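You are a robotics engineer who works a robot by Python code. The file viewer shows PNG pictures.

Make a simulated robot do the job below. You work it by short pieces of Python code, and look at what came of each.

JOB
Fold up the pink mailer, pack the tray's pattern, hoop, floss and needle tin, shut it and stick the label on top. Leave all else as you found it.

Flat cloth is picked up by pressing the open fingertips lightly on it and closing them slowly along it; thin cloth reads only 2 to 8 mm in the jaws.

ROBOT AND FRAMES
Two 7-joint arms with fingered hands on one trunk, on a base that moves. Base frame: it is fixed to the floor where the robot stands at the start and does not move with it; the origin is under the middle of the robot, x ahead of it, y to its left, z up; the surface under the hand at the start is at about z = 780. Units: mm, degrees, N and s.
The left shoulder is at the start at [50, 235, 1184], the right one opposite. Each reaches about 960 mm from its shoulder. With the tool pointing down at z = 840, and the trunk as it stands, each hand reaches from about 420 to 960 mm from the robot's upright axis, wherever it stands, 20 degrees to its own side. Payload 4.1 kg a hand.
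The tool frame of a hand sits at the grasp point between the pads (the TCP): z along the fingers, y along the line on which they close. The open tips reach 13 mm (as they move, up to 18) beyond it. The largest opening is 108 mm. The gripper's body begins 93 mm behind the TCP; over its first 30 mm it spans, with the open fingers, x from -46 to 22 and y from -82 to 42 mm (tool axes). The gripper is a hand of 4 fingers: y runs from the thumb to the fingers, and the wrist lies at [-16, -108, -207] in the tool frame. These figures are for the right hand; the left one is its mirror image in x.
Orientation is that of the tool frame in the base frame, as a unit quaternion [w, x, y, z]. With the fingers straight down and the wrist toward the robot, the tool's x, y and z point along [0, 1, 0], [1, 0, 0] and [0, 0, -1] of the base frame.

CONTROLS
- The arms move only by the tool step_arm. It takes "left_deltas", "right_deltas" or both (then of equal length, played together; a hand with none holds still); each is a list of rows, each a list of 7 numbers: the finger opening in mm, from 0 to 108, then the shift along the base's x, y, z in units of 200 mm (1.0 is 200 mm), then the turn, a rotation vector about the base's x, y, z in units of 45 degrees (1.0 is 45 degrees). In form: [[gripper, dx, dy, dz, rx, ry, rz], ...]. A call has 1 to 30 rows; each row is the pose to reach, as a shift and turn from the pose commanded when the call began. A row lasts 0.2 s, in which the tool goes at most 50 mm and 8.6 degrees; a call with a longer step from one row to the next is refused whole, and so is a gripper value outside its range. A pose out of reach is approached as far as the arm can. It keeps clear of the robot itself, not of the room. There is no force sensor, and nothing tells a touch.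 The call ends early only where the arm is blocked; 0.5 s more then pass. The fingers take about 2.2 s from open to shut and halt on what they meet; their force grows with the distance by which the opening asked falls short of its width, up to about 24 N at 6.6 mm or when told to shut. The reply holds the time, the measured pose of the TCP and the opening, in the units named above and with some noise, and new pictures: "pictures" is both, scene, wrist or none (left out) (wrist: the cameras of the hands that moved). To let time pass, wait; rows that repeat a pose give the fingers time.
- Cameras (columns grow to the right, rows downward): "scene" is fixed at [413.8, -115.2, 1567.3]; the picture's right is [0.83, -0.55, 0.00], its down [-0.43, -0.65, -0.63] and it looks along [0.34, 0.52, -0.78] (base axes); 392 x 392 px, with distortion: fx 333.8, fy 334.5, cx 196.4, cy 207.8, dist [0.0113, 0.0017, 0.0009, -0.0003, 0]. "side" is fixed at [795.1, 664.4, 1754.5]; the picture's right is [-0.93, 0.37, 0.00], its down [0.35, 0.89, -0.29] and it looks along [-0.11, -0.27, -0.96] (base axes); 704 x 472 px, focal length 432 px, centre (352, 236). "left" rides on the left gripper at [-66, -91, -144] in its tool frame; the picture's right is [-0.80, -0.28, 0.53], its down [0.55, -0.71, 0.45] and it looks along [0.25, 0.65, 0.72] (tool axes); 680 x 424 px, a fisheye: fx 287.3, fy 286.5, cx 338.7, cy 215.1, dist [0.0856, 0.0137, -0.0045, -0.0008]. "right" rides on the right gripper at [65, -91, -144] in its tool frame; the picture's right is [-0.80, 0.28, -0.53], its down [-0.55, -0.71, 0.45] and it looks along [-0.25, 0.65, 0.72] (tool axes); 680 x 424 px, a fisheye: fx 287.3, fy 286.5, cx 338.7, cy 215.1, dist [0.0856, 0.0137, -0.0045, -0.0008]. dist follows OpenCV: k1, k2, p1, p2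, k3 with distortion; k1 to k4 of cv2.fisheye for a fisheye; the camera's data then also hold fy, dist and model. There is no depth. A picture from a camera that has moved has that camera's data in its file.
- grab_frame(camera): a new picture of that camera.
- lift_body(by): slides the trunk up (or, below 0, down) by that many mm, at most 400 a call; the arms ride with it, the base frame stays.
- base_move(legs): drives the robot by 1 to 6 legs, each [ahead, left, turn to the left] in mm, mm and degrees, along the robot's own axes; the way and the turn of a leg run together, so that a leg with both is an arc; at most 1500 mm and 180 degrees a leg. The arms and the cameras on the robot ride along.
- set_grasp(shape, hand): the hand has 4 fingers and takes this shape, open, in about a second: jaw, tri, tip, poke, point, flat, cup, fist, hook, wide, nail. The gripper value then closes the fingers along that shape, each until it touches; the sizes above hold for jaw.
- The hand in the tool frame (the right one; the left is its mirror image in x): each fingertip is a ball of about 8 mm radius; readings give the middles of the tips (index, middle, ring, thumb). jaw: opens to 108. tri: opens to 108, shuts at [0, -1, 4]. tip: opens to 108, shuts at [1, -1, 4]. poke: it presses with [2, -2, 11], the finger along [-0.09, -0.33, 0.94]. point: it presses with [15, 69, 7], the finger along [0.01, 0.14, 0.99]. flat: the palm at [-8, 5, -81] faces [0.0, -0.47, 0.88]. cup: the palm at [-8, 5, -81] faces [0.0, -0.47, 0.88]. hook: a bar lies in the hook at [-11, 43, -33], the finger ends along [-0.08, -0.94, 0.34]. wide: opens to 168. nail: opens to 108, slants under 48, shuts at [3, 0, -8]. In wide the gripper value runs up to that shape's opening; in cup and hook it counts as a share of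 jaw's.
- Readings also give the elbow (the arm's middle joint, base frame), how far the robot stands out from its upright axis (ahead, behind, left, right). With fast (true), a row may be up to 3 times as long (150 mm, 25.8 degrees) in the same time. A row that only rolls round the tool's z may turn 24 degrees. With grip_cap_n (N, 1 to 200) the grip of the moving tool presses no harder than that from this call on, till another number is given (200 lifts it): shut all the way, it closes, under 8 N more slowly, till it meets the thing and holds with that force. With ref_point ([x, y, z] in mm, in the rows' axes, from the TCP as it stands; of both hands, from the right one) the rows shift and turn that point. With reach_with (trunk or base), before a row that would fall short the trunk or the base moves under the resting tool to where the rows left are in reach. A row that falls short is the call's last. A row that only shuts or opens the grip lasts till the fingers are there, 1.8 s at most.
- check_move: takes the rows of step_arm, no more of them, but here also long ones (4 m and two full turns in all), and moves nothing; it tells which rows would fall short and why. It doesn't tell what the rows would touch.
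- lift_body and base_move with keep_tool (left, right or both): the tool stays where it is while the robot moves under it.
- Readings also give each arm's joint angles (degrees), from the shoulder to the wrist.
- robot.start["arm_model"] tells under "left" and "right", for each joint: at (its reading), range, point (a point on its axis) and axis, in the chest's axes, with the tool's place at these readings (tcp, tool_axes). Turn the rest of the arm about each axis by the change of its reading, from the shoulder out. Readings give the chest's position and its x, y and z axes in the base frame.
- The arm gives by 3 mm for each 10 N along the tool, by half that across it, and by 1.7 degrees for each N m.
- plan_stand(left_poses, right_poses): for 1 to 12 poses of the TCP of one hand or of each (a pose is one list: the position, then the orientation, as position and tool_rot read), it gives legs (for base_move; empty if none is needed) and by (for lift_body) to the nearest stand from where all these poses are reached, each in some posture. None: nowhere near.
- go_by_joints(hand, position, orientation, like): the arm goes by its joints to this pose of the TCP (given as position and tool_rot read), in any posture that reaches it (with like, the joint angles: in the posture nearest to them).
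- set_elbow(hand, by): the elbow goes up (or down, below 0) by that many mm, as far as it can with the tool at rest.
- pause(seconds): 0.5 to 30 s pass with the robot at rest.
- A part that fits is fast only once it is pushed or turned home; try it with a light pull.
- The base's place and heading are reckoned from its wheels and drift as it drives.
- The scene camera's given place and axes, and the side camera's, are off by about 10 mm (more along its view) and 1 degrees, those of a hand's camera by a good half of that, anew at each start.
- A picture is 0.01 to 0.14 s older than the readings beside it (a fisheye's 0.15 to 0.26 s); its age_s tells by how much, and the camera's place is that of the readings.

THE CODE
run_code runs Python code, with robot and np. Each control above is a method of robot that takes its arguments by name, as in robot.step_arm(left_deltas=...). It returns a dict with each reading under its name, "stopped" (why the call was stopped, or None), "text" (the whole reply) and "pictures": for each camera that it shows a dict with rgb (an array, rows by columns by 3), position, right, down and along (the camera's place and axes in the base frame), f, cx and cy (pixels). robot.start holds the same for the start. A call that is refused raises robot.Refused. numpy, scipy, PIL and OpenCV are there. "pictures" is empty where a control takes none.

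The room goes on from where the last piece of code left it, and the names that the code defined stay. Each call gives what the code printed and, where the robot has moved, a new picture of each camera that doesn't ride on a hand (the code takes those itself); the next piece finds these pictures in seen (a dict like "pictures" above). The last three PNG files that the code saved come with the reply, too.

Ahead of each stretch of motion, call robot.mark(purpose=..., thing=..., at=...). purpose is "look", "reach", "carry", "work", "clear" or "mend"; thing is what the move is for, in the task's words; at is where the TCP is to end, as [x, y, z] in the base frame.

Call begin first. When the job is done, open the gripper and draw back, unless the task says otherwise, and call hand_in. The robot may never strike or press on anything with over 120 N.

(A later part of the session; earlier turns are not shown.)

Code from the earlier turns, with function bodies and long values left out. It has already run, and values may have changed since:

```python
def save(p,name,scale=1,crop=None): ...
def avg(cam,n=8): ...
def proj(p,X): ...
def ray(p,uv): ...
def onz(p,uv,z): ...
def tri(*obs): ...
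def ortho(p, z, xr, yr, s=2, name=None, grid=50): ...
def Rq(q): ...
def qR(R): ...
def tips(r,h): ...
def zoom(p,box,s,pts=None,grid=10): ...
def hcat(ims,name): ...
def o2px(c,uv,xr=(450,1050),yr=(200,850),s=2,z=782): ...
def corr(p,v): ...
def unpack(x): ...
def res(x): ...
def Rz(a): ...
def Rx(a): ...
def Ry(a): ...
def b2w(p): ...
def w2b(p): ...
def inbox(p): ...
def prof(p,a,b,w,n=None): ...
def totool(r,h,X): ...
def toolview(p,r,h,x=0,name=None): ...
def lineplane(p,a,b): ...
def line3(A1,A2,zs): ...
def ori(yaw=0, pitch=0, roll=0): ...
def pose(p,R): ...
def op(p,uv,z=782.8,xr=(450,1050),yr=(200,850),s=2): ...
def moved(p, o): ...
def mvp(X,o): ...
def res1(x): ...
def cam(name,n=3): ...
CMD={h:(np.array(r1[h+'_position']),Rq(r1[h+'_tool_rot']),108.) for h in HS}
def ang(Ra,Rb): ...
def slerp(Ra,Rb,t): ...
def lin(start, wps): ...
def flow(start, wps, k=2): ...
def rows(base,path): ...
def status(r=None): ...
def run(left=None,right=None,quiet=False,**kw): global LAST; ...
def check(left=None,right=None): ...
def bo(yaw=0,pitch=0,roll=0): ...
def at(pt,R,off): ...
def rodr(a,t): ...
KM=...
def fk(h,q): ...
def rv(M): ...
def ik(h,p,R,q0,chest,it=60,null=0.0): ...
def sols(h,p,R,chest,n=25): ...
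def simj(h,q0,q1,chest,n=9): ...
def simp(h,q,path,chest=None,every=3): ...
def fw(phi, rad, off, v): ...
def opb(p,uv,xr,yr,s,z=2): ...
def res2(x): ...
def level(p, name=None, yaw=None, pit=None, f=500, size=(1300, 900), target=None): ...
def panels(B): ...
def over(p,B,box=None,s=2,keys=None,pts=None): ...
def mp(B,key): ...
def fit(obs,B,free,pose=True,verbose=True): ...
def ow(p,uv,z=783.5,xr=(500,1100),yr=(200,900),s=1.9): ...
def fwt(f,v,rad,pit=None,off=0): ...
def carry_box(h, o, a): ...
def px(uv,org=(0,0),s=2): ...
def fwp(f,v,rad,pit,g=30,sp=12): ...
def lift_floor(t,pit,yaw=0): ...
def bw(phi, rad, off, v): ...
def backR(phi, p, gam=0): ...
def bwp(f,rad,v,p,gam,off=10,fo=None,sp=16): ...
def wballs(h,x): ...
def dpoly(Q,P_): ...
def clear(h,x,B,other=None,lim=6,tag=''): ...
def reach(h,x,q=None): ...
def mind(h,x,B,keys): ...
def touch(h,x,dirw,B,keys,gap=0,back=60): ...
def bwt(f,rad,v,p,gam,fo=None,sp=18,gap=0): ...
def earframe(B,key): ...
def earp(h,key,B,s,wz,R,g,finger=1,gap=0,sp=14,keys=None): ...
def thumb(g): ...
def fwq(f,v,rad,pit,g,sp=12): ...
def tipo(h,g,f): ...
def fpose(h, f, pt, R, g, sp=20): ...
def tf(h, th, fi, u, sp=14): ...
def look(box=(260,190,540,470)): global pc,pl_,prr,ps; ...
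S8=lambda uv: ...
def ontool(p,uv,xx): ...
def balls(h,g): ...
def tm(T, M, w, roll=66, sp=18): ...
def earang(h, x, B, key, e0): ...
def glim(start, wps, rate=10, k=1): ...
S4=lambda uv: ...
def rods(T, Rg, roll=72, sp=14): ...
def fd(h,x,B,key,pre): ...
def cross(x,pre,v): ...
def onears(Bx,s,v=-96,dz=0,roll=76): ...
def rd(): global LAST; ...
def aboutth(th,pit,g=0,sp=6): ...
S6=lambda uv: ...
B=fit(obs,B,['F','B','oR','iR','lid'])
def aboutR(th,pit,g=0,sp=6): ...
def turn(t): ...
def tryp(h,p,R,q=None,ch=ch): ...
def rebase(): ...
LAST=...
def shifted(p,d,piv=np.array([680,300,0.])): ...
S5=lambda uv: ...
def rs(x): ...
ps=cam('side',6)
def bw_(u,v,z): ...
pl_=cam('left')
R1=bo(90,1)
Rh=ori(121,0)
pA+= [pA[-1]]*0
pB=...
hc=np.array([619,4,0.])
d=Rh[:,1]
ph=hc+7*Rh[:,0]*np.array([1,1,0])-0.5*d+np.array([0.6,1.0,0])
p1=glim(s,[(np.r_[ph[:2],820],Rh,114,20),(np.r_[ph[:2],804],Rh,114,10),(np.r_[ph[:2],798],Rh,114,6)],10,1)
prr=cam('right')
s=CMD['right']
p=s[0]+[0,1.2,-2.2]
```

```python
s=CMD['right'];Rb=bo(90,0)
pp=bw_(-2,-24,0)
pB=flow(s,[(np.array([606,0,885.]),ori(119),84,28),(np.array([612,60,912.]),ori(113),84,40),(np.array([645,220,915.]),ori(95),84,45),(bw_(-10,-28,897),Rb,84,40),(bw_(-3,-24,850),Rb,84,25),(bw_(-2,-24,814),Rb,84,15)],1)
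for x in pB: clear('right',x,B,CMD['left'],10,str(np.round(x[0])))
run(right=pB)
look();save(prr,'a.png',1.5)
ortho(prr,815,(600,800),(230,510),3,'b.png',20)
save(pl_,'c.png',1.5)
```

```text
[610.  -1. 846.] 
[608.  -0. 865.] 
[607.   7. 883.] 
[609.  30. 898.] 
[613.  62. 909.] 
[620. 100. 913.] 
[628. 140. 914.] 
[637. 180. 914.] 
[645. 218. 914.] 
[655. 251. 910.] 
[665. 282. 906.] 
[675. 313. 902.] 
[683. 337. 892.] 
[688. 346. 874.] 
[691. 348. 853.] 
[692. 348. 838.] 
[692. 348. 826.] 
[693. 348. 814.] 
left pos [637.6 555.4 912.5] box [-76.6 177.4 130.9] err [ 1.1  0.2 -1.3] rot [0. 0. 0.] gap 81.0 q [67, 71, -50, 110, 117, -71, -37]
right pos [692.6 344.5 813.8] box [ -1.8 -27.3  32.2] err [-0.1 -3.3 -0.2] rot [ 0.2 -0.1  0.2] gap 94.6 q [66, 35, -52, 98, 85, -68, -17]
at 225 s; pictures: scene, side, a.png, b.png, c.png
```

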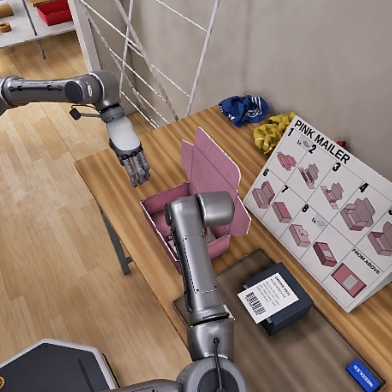

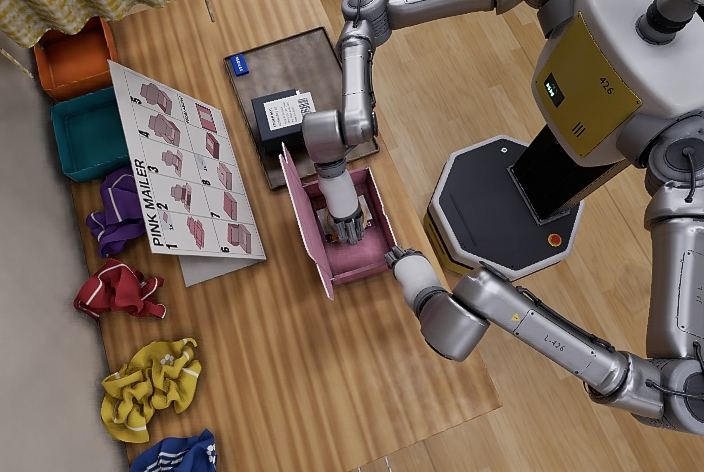

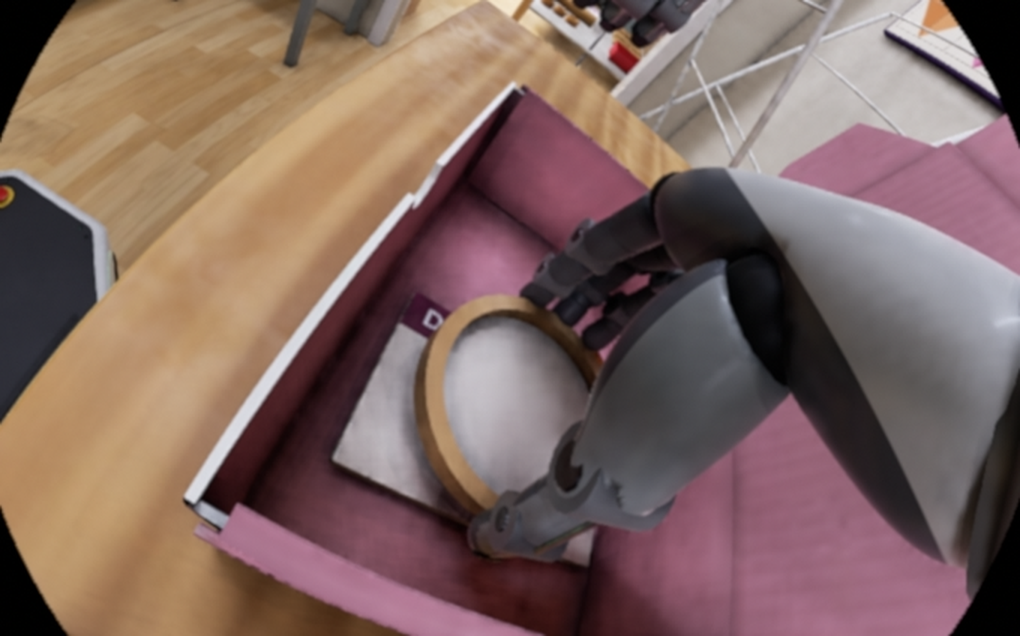

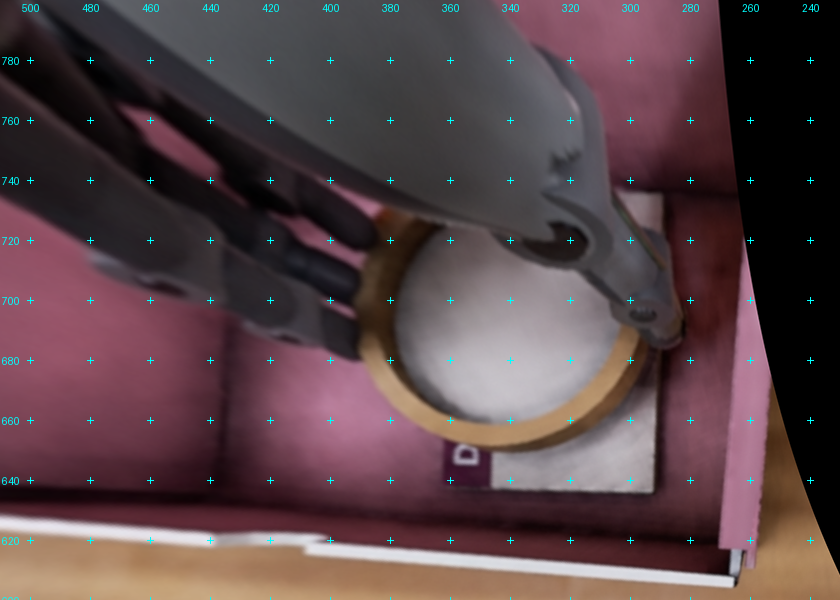

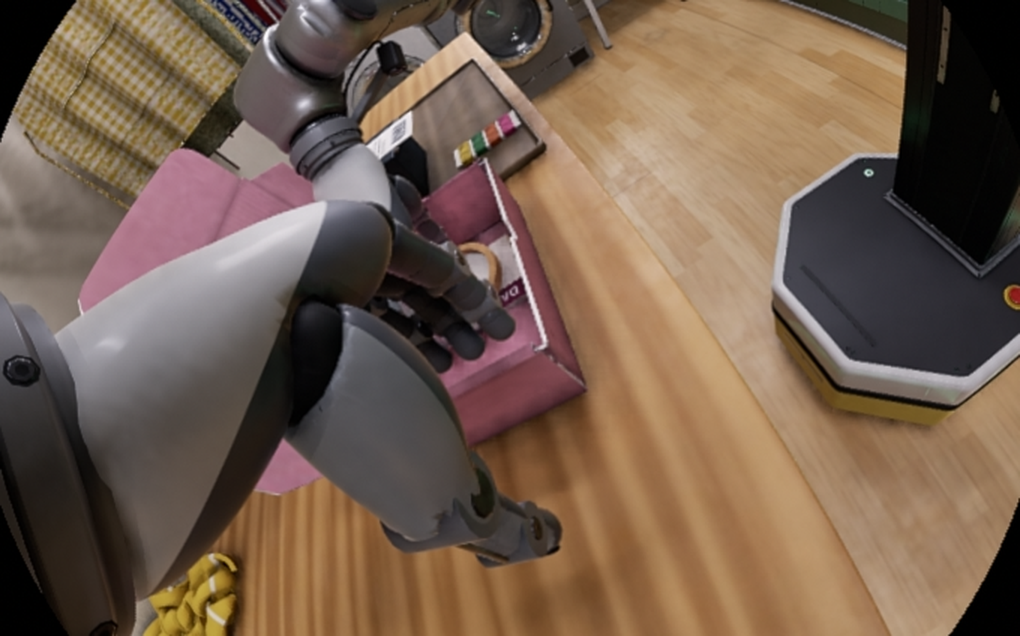

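```python
for z in (784,788,792,796):
    a=onz(prr,np.array([415,291])/1.5,z);b=onz(prr,np.array([333,459])/1.5,z);c=onz(prr,np.array([589,566])/1.5,z)
    print(z,a,b,c,np.linalg.norm(a-b),np.linalg.norm(c-b))
```

```text
784 [641.8 387.  784. ] [640.  300.7 784. ] [763.9 296.6 784. ] 86.33083196244353 123.94756215975575
788 [641.3 383.8 788. ] [639.6 299.6 788. ] [760.3 295.7 788. ] 84.1607828449984 120.8319626484332
792 [640.8 380.6 792. ] [639.1 298.6 792. ] [756.8 294.8 792. ] 81.99073372755326 117.71636313711066
796 [640.3 377.4 796. ] [638.7 297.6 796. ] [753.2 293.8 796. ] 79.82068461010809 114.600763625788
at 225 s; pictures: none, as the robot has not moved
```

```python
s=CMD['right'];p=bw_(-2,-24,801)
run(right=lin(s,[(bw_(-2,-24,805),Rb,84,9),(p,Rb,84,4)])+[(p,Rb,108)],quiet=True)
status()
robot.mark(purpose='reach',thing='floss',at=[598,104,798])
Rf=ori(85.3,0)
pB=glim(CMD['right'],[(p+[-1,0,25],Rb,108,14),(bw_(-12,-28,897),Rb,96,35),(np.array([635,235,912.]),Rf,80,45),(np.array([603,125,890.]),Rf,70,45),(np.array([598,105,845.]),Rf,70,25)],10,1)
for x in pB: clear('right',x,B,CMD['left'],10,str(np.round(x[0])))
run(right=pB)
look();save(prr,'a.png',1.5)
ortho(prr,795,(530,720),(20,210),4,'b.png',20)
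ortho(ps,801,(600,800),(230,510),3,'c.png',20)
print(tips(LAST,'right'))
```

```text
left pos [637.6 555.5 912.6] box [-76.6 177.5 131. ] err [ 1.1  0.3 -1.2] rot [0. 0. 0.] gap 81.0 q [67, 71, -50, 110, 117, -71, -37]
right pos [692.9 345.6 801.8] box [ -1.6 -26.2  20.2] err [ 0.2 -2.2  0.8] rot [ 0.2 -0.1  0.2] gap 107.7 q [65, 35, -53, 98, 84, -68, -17]
[692. 348. 814.] 
[691. 348. 829.] 
[689. 347. 850.] 
[685. 346. 873.] 
[679. 336. 892.] 
[667. 308. 902.] 
[651. 272. 907.] 
[636. 235. 909.] 
[624. 198. 905.] 
[614. 162. 897.] 
[605. 132. 886.] 
[600. 115. 868.] 
[598. 105. 845.] 
left pos [637.4 554.9 913.3] box [-76.8 176.9 131.7] err [ 0.9 -0.3 -0.5] rot [0. 0. 0.] gap 81.0 q [67, 71, -50, 110, 117, -71, -38]
right pos [597.  104.2 846.9] box [ -74.  -275.6   65.3] err [-1.  -0.8  1.9] rot [ 0.1  0.2 -0.1] gap 70.3 q [47, 68, -34, 120, 104, -72, -30]
[[592.1 146.4 842.8]
 [609.8 146.5 843.5]
 [628.  145.4 846.5]
 [598.5  60.8 843.4]]
at 231 s; pictures: scene, side, a.png, b.png, c.png
```

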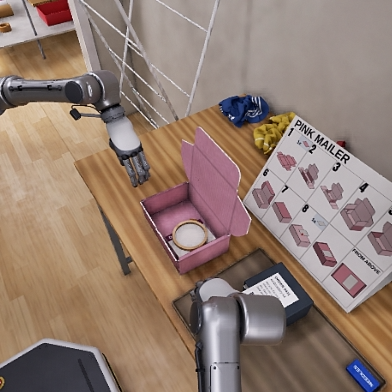

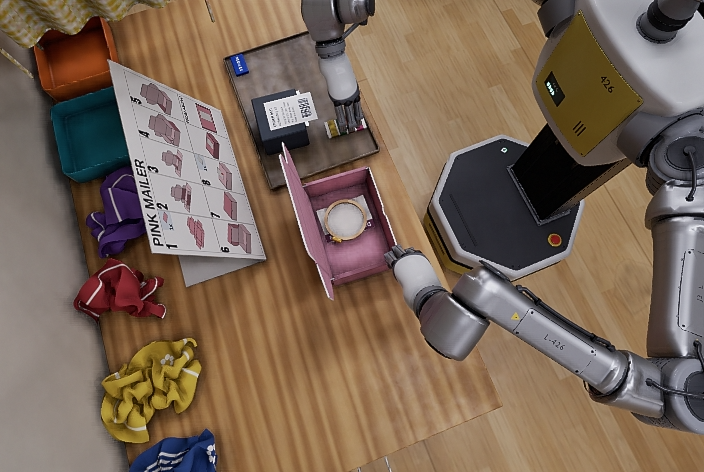

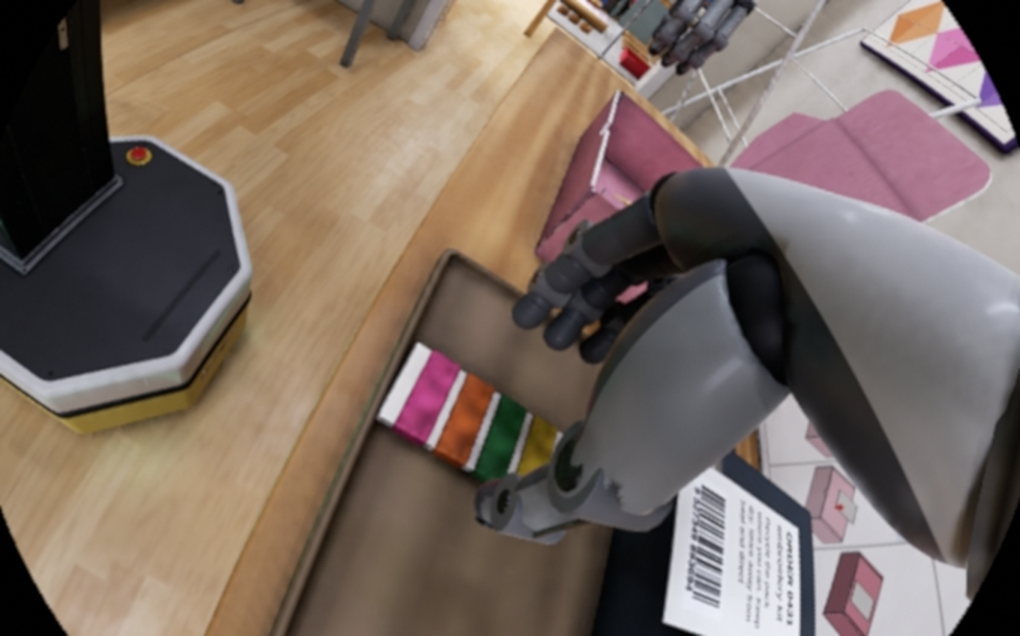

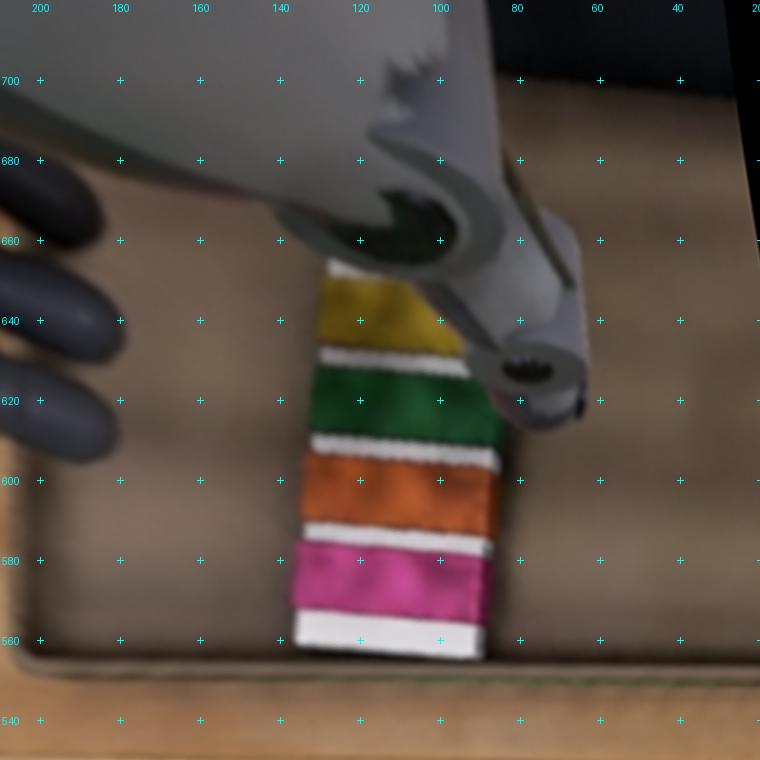

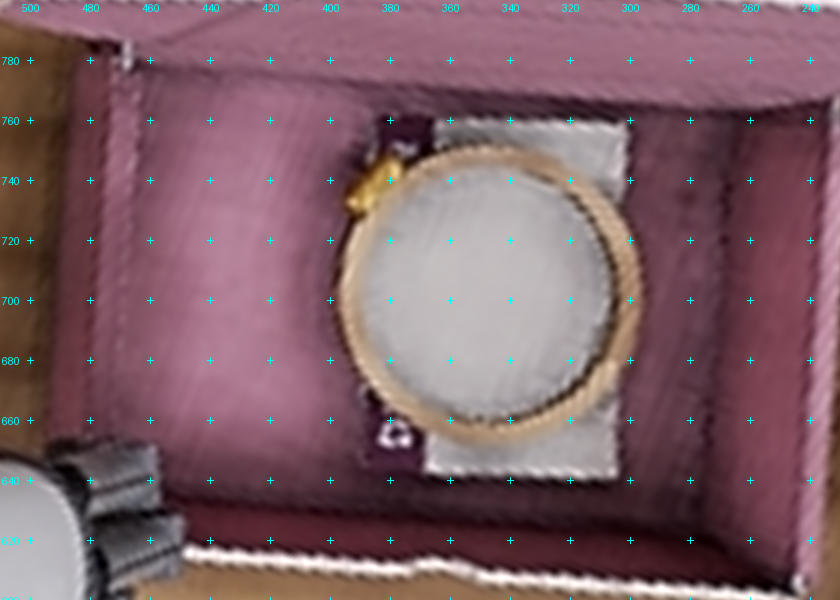

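```python
s=CMD['right'];pf=np.array([601.5,110.5,796.6])
run(right=glim(s,[(pf+[0,0,20],Rf,66,18),(pf+[0,0,5],Rf,64,9),(pf,Rf,64,5)],10,1))
print(tips(LAST,'right'))
run(right=[(pf,Rf,50),(pf,Rf,34)],grip_cap_n=10)
print(tips(LAST,'right'))
robot.mark(purpose='carry',thing='floss',at=[696,347,813])
run(right=lin(CMD['right'],[(pf+[1,0,6],Rf,34,6),(pf+[3,2,30],Rf,34,12)]))
print(tips(LAST,'right'))
look();save(prr,'a.png',1.5)
ortho(prr,825,(530,720),(20,210),4,'b.png',20)
```

```text
left pos [637.3 554.9 913.4] box [-76.9 176.8 131.8] err [ 0.8 -0.3 -0.4] rot [0. 0. 0.] gap 81.0 q [67, 71, -50, 110, 117, -71, -37]
right pos [599.8 109.4 799.3] box [ -71.7 -270.2   17.7] err [-1.7 -1.1  2.7] rot [ 0.4  0.2 -0.2] gap 64.5 q [44, 66, -38, 119, 100, -68, -32]
[[595.8 149.7 794.7]
 [613.1 148.9 795.5]
 [629.7 147.1 799. ]
 [600.4  69.2 796.6]]
left pos [637.4 555.  913.3] box [-76.8 177.  131.7] err [ 0.9 -0.2 -0.5] rot [0. 0. 0.] gap 81.0 q [67, 71, -50, 110, 117, -71, -37]
right pos [600.  109.2 799.4] box [ -71.5 -270.4   17.8] err [-1.5 -1.3  2.8] rot [ 0.2  0.1 -0.2] gap 43.8 q [44, 66, -38, 119, 100, -68, -32]
[[594.  139.3 795.5]
 [612.4 139.6 795.9]
 [629.3 135.7 799.5]
 [599.3  80.8 796.4]]
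left pos [637.3 554.9 913.3] box [-76.9 176.8 131.7] err [ 0.8 -0.3 -0.5] rot [0. 0. 0.] gap 81.0 q [67, 71, -50, 110, 117, -71, -37]
right pos [603.3 111.3 826.3] box [ -68.4 -268.    44.7] err [-1.2 -1.2 -0.3] rot [ 0.2  0.1 -0.2] gap 42.2 q [47, 67, -37, 119, 102, -70, -30]
[[598.  141.9 822.5]
 [615.7 141.7 822.8]
 [633.1 134.7 826.4]
 [602.6  82.9 823.3]]
at 235 s; pictures: scene, side, a.png, b.png
```

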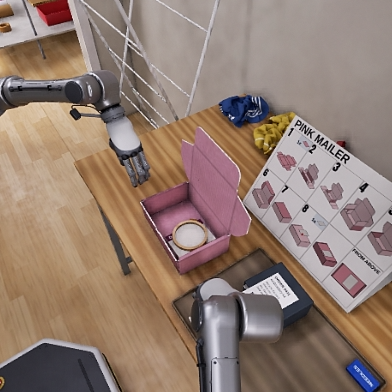

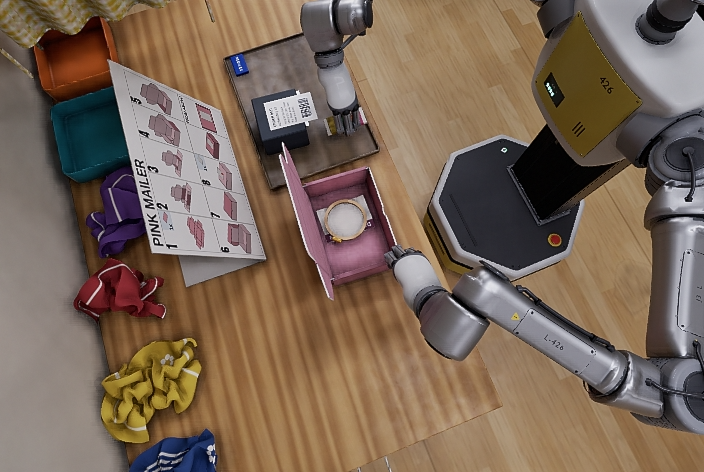

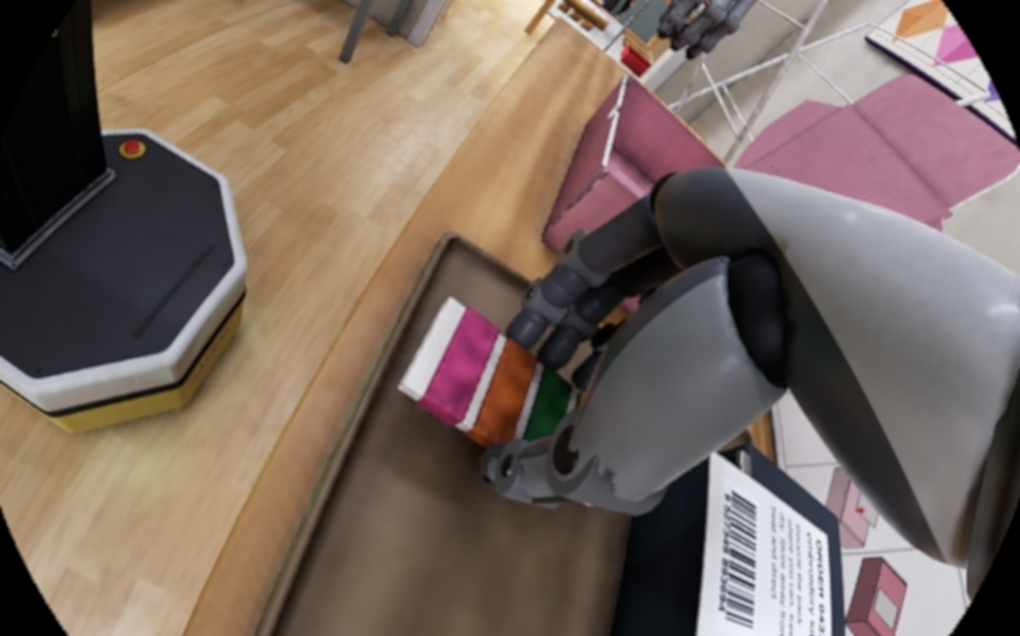

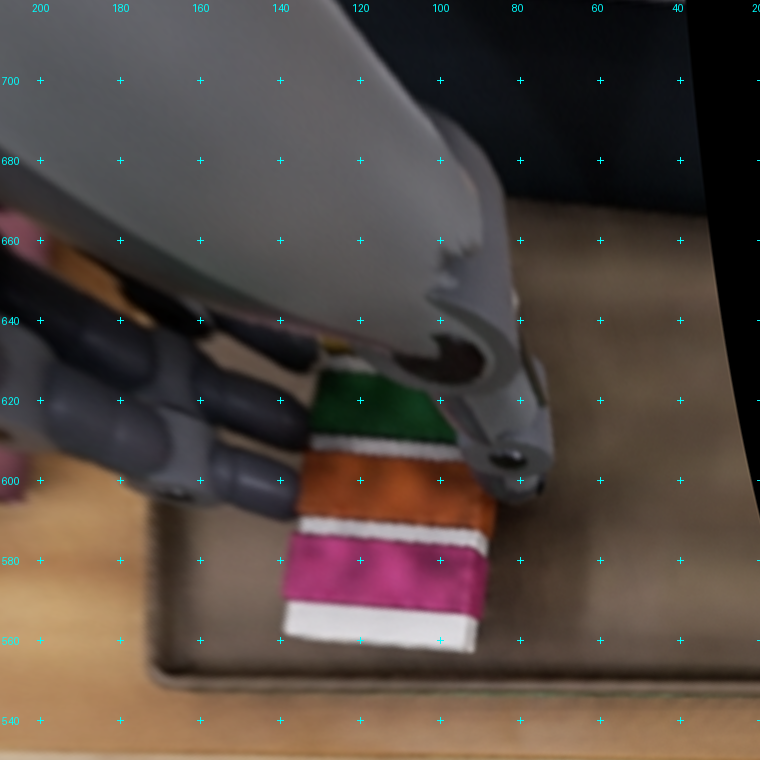

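```python
s=CMD['right']
pp=np.array([696,348.5,0])
pB=flow(s,[(np.array([608,140,880.]),Rf,34,25),(np.array([640,230,905.]),Rf,34,36),(bw_(-9,-28,895),Rb,34,36),(np.r_[pp[:2]-[1,0],850],Rb,34,22),(np.r_[pp[:2],822],Rb,34,12)],1)
for x in pB: clear('right',x,B,CMD['left'],10,str(np.round(x[0])))
run(right=pB)
look();save(prr,'a.png',1.5)
ortho(prr,801,(600,800),(230,510),3,'b.png',20)
ortho(prr,819,(600,800),(230,510),3,'c.png',20)
```

```text
[606. 122. 844.] 
[607. 131. 862.] 
[610. 145. 878.] 
[619. 170. 888.] 
[629. 200. 897.] 
[640. 230. 902.] 
[651. 259. 902.] 
[663. 287. 900.] 
[674. 316. 898.] 
[683. 338. 892.] 
[689. 346. 880.] 
[692. 347. 865.] 
[694. 348. 851.] 
[695. 348. 841.] 
[696. 348. 831.] 
[696. 348. 822.] 
left pos [637.6 555.5 910.9] box [-76.6 177.5 129.3] err [ 1.1  0.3 -2.9] rot [0. 0. 0.] gap 81.0 q [67, 71, -50, 110, 117, -71, -37]
right pos [696.5 347.2 822.1] box [  1.8 -24.3  40.5] err [ 0.5 -1.3  0.1] rot [0.  0.  0.2] gap 41.8 q [67, 35, -52, 97, 86, -69, -17]
at 240 s; pictures: scene, side, a.png, b.png, c.png
```

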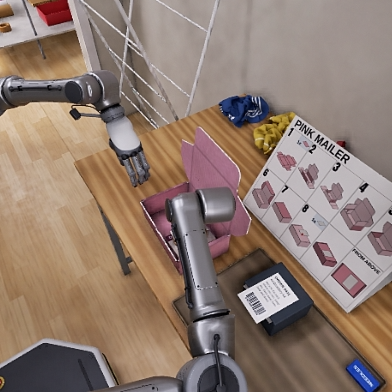

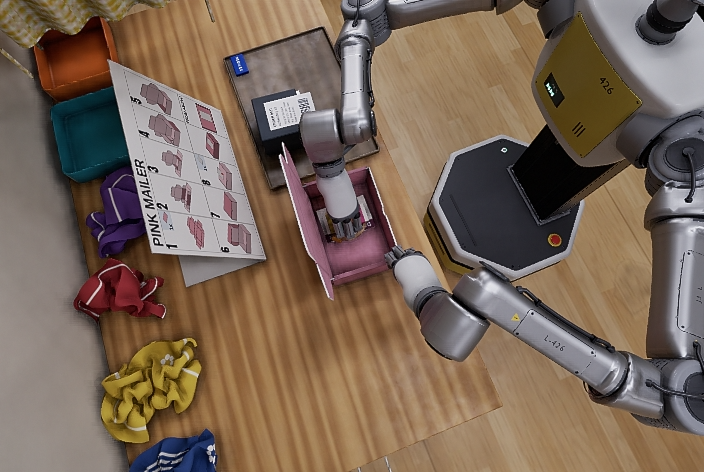

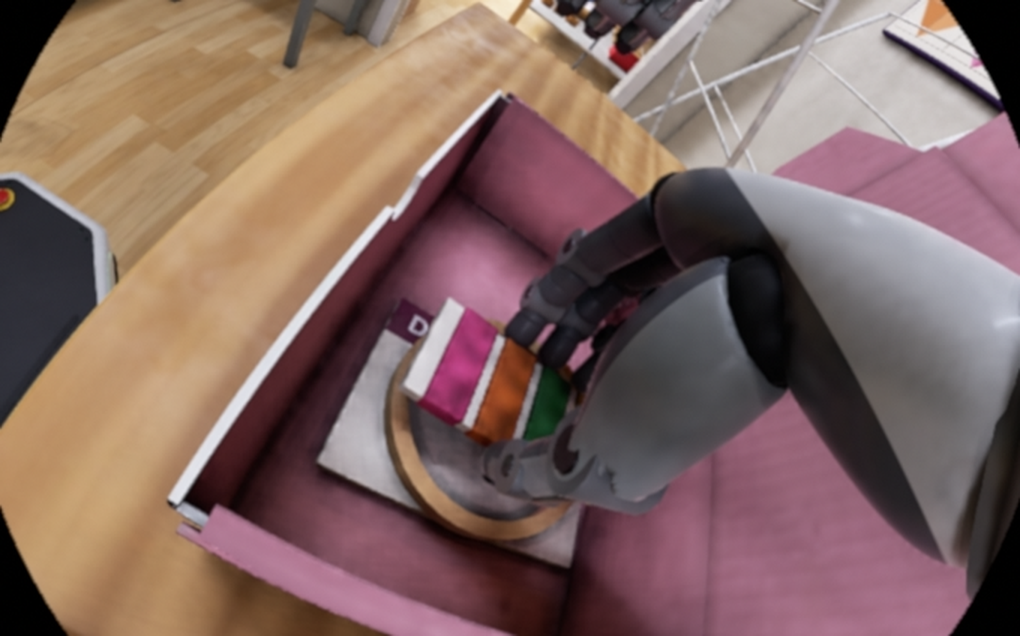

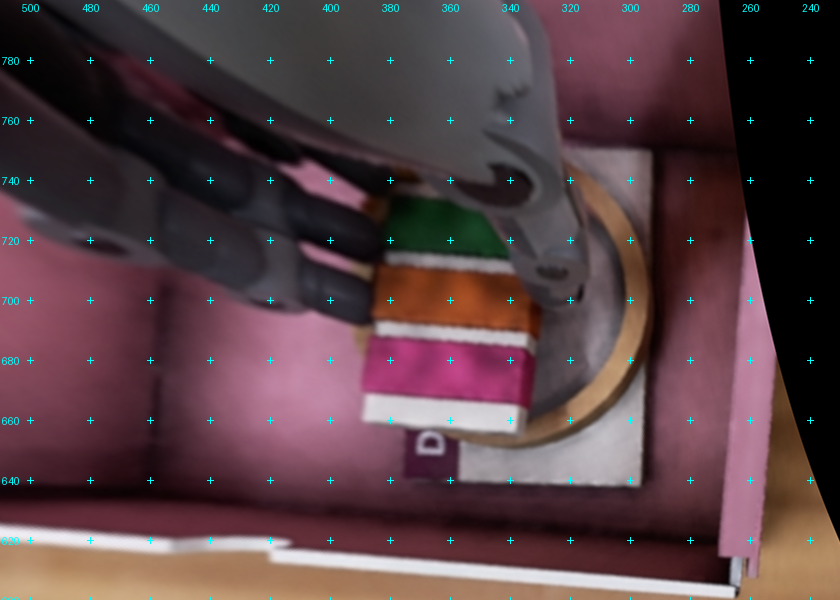

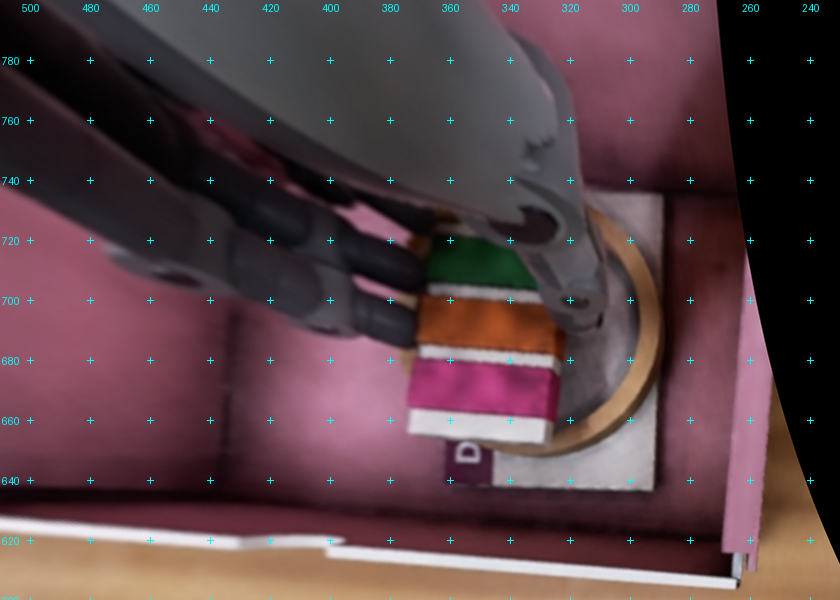

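```python
p=np.array([693.8,345.5,815.])
Rt=ori(0,0)
pB=glim((p,Rb,60),[(p+[-1,0,20],Rb,60,14),(bw_(-14,-30,900),Rb,60,35),(np.array([660,200,925.]),ori(65),58,45),(np.array([700,20,925.]),ori(33),56,45),(np.array([775,-135,885.]),ori(4),56,45),(np.array([792,-161,840.]),Rt,56,25)],10,2)
for x in pB: clear('right',x,B,CMD['left'],10,str(np.round(x[0])))
check(right=[(p,Rb,60)]+pB+[(np.array([792,-161,798.]),Rt,56)])
simp('right',np.array(LAST['right_joint angles']),pB)
print(KM['right']['rng'],KM['left']['rng'])
print(LAST['text'])
```

```text
[693. 345. 826.] 
[691. 345. 843.] 
[686. 342. 867.] 
[681. 330. 890.] 
[675. 305. 905.] 
[670. 272. 912.] 
[666. 236. 918.] 
[665. 200. 923.] 
[669. 164. 925.] 
[676. 128. 925.] 
[684.  92. 925.] 
[693.  56. 924.] 
[704.  19. 921.] 
[719. -19. 914.] 
[738. -58. 905.] 
[755. -94. 895.] 
[ 770. -124.  883.] 
[ 780. -142.  870.] 
[ 786. -152.  855.] 
[ 792. -161.  840.] 
22 rows: every row is in reach
right fingertips at the last pose, as now bent (base frame): [[822.0, -154.0, 794.0], [823.0, -172.0, 794.0], [818.0, -190.0, 798.0], [764.0, -165.0, 795.0]]
0 [67, 35, -53, 97, 86, -68, -17] e0.000 mg 47 elbow [492.6 -32.6 971.6]
3 [72, 40, -52, 101, 92, -70, -13] e0.000 mg 43 elbow [ 493.7  -52.8 1016.6]
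6 [70, 56, -51, 113, 91, -67, 0] e0.000 mg 31 elbow [ 445.  -139.9 1044.3]
9 [65, 69, -50, 117, 88, -64, 10] e0.000 mg 27 elbow [ 381.8 -204.1 1065.4]
12 [62, 78, -50, 113, 84, -60, 18] e0.000 mg 31 elbow [ 334.5 -236.  1079.2]
15 [59, 78, -53, 100, 75, -58, 28] e0.000 mg 44 elbow [ 327.7 -240.1 1071.1]
18 [57, 75, -55, 90, 71, -56, 31] e0.000 mg 54 elbow [ 340.6 -232.6 1051.1]
19 [57, 74, -56, 87, 70, -54, 31] e0.000 mg 57 elbow [ 344.2 -230.  1043.4]
[[ -66.  170.]
 [ -23.  147.]
 [-147.  147.]
 [   2.  144.]
 [-164.  164.]
 [-115.  115.]
 [-172.  172.]] [[ -66.  170.]
 [ -23.  147.]
 [-147.  147.]
 [   2.  144.]
 [-164.  164.]
 [-115.  115.]
 [-172.  172.]]
time_s: 239.7
left_position: [637.6, 555.5, 910.9]
left_tool_rot: [0.0, 1.0, 0.005, -0.001]
left_finger_gap: 81.0
left_shape: jaw
left_fingertips: [[-8.4, 46.8, 4.6], [9.6, 47.3, 4.4], [27.3, 48.6, 1.7], [4.5, -47.9, 2.4]]
left_joint angles: [67.4, 70.9, -49.5, 109.7, 117.0, -71.1, -37.4]
left_elbow: [379.7, 870.0, 1081.1]
right_position: [696.5, 347.2, 822.1]
right_tool_rot: [0.0, 0.046, 0.999, 0.0]
right_finger_gap: 41.8
right_shape: wide
right_fingertips: [[9.1, 30.2, 4.0], [-9.1, 31.3, 4.8], [-27.7, 25.9, -0.1], [-1.8, -28.4, 2.9]]
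right_joint angles: [66.6, 35.1, -52.3, 97.2, 85.8, -69.0, -16.9]
right_elbow: [488.9, -28.3, 968.7]
right joints allow a turn about the tool's z of: [180.0, -150.0]
trunk travel left (down, up): [-558.0, 382.0]
robot x, y, heading: [52.6, 335.9, -0.1]
stands out: [700.0, 289.0, 615.0, 438.0]
chest position: [55.9, 334.4, 1051.2]
chest axes: [[1.0, -0.0019, -0.0047], [0.0019, 1.0, -0.001], [0.0047, 0.001, 1.0]]
at 240 s; pictures: scene, side
```

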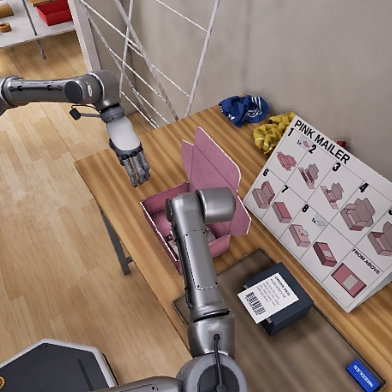

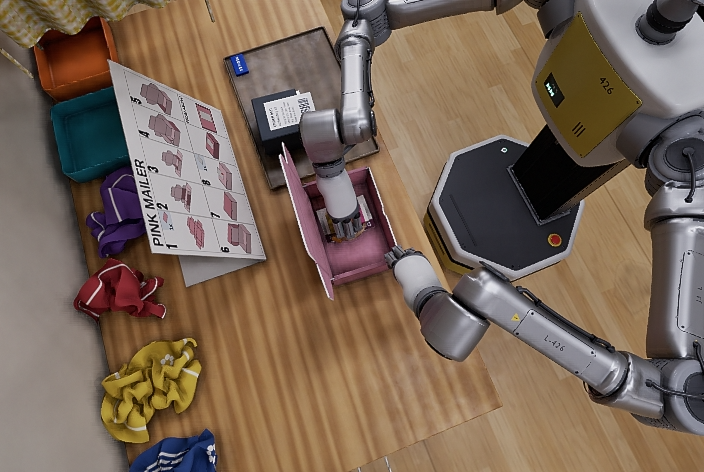

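```python
run(right=lin(CMD['right'],[(p+[0,0,2.5],Rb,34,7),(p,Rb,34,3)])+[(p,Rb,60)],quiet=True)
status()
robot.mark(purpose='reach',thing='needle tin',at=[795,-161,798])
run(right=pB)
look();save(prr,'a.png',1.5)
ortho(prr,795,(740,880),(-230,-90),5,'b.png',10)
ortho(ps,805,(600,800),(230,510),3,'c.png',20)
print(tips(LAST,'right'))
```

```text
left pos [637.6 555.5 911. ] box [-76.6 177.5 129.4] err [ 1.1  0.3 -2.8] rot [0. 0. 0.] gap 81.0 q [67, 71, -50, 110, 117, -71, -37]
right pos [694.4 344.2 815.4] box [  0.  -27.5  33.8] err [ 0.6 -1.3  0.4] rot [0.  0.  0.2] gap 59.9 q [66, 35, -52, 98, 85, -69, -17]
left pos [636.7 555.  912.4] box [-77.5 176.9 130.8] err [ 0.2 -0.2 -1.4] rot [ 0.1  0.  -0. ] gap 81.0 q [68, 71, -49, 110, 117, -71, -37]
right pos [ 791.6 -161.9  838.7] box [ 145.  -522.    57.1] err [-0.4 -0.9 -1.3] rot [ 0.1 -0.2 -0.1] gap 56.8 q [50, 70, -42, 87, 65, -61, 28]
[[ 827.1 -153.9  833.4]
 [ 827.5 -172.6  834.9]
 [ 828.9 -189.6  838. ]
 [ 756.1 -165.7  834.9]]
at 247 s; pictures: scene, side, a.png, b.png, c.png
```

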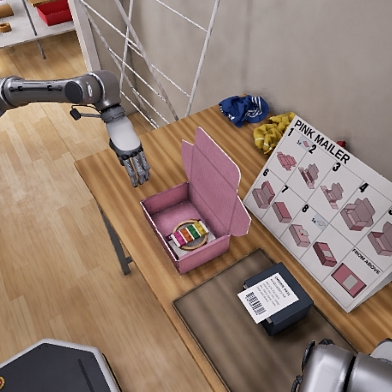

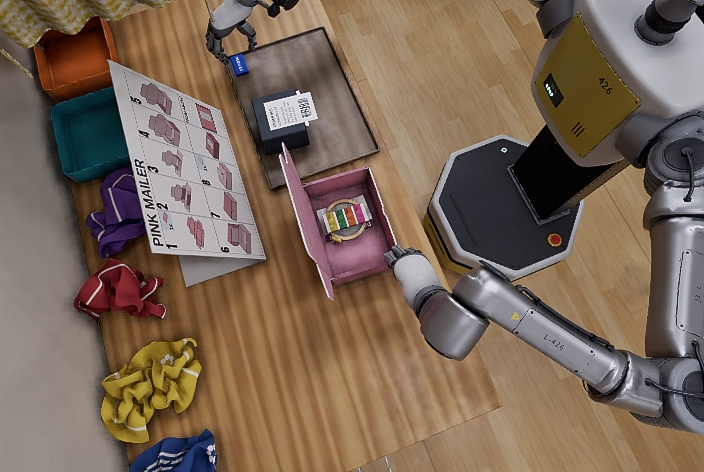

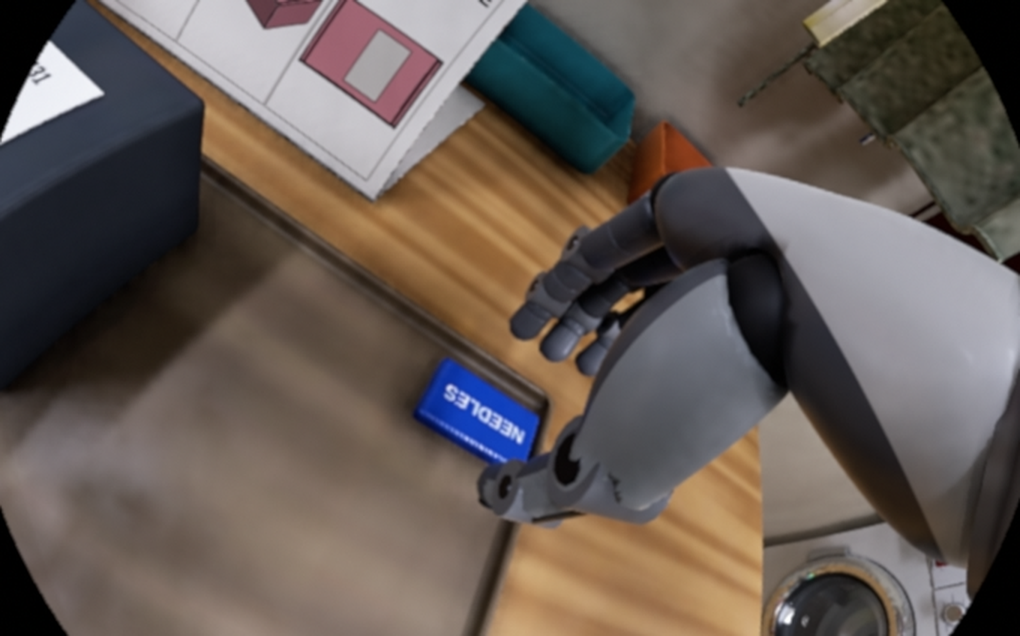

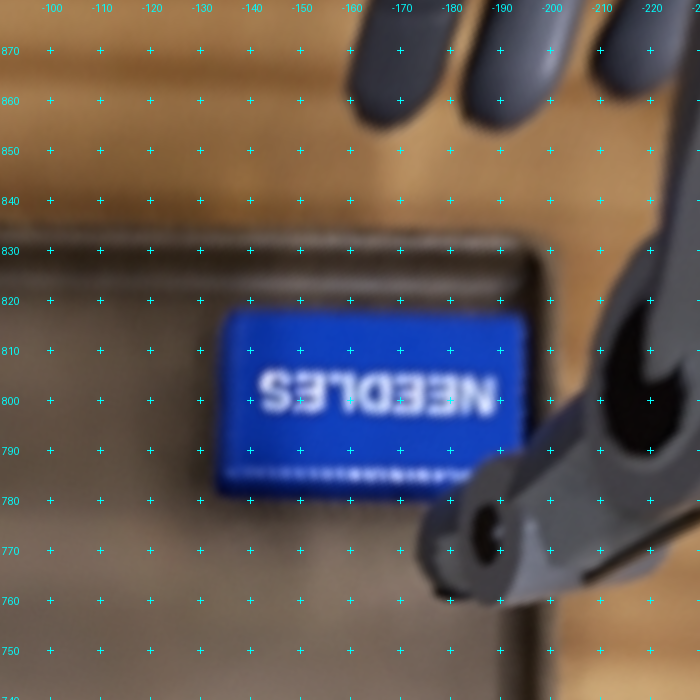

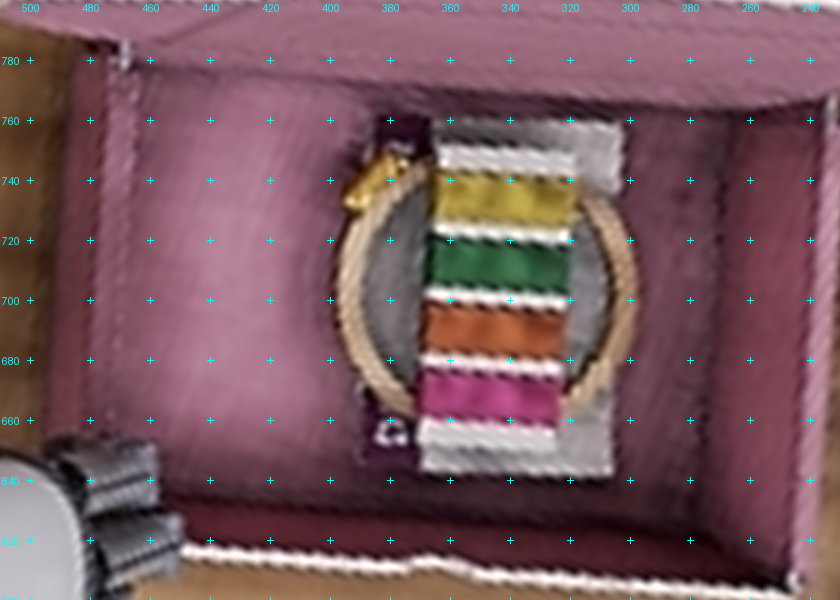

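```python
s=CMD['right'];pt=np.array([796.2,-160.5,804.])
run(right=glim(s,[(pt+[0,0,14],Rt,49,14),(pt,Rt,49,7)],10,1))
print(tips(LAST,'right'))
prr=cam('right');save(prr,'a.png',1.5)
ortho(prr,795,(740,880),(-230,-90),5,'b.png',10)
```

```text
left pos [636.2 555.4 912.7] box [-78.  177.2 131.1] err [-0.3  0.2 -1.1] rot [ 0.  -0.1  0. ] gap 81.0 q [68, 71, -49, 110, 117, -71, -37]
right pos [ 796.8 -161.4  807.3] box [ 150.2 -521.    25.7] err [ 0.6 -0.9  3.3] rot [ 0.  -0.5  0. ] gap 49.4 q [48, 68, -43, 86, 63, -58, 28]
[[ 829.2 -153.3  803. ]
 [ 828.6 -172.   803.8]
 [ 829.6 -188.9  807.8]
 [ 763.2 -164.9  803.9]]
at 248 s; pictures: scene, side, a.png, b.png
```

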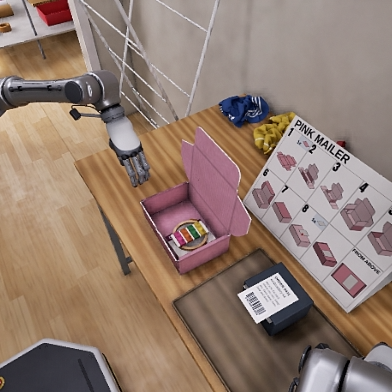

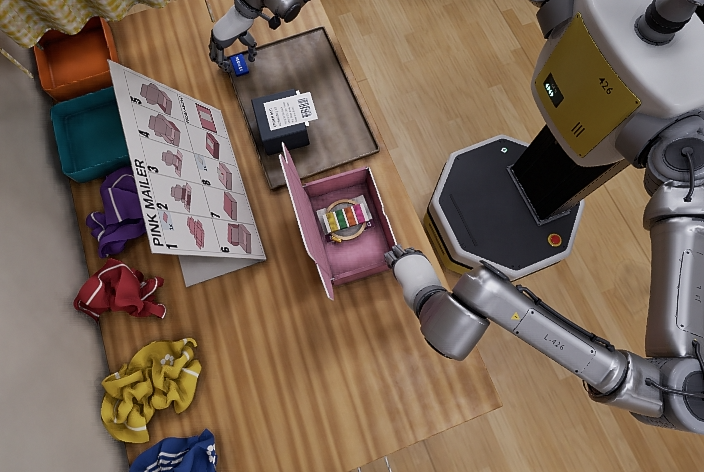

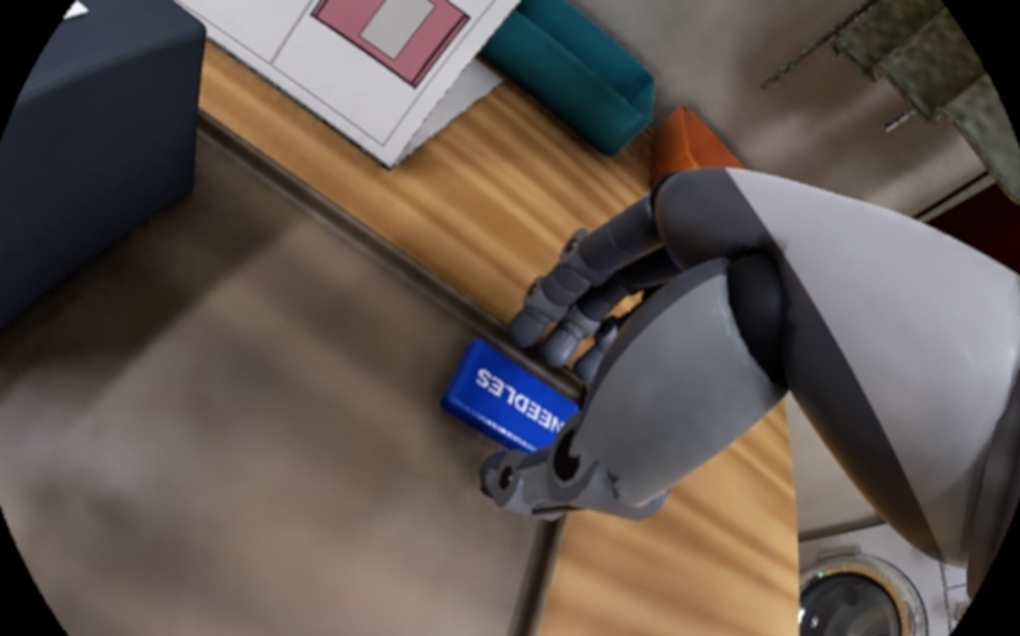

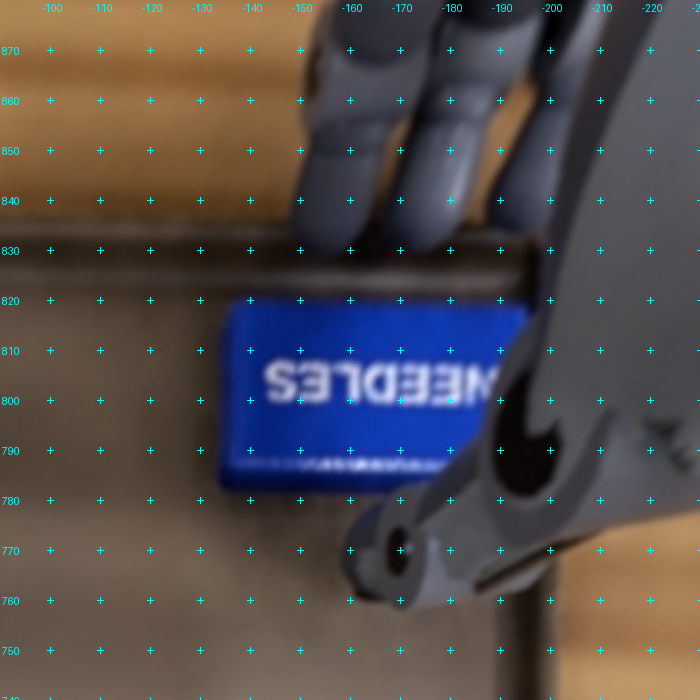

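```python
run(right=[(pt+[-2,0,-1],Rt,49),(pt+[-4,0,-3],Rt,47),(pt+[-5,0,-5],Rt,44),(pt+[-5,0,-6.5],Rt,42)])
print(tips(LAST,'right'))
prr=cam('right');save(prr,'a.png',1.5)
ortho(prr,795,(740,880),(-230,-90),5,'b.png',10)
```

```text
left pos [636.5 555.3 912.5] box [-77.7 177.2 130.9] err [ 0.   0.1 -1.3] rot [0. 0. 0.] gap 81.0 q [68, 71, -49, 110, 117, -71, -37]
right pos [ 791.1 -161.9  799.9] box [ 144.5 -522.    18.3] err [-0.1 -1.4  2.4] rot [-0.2  0.   0. ] gap 41.2 q [47, 68, -43, 86, 63, -58, 28]
[[ 819.8 -153.7  796.1]
 [ 819.1 -170.8  796.3]
 [ 819.9 -188.5  798.8]
 [ 760.8 -164.6  797.3]]
at 249 s; pictures: scene, side, a.png, b.png
```

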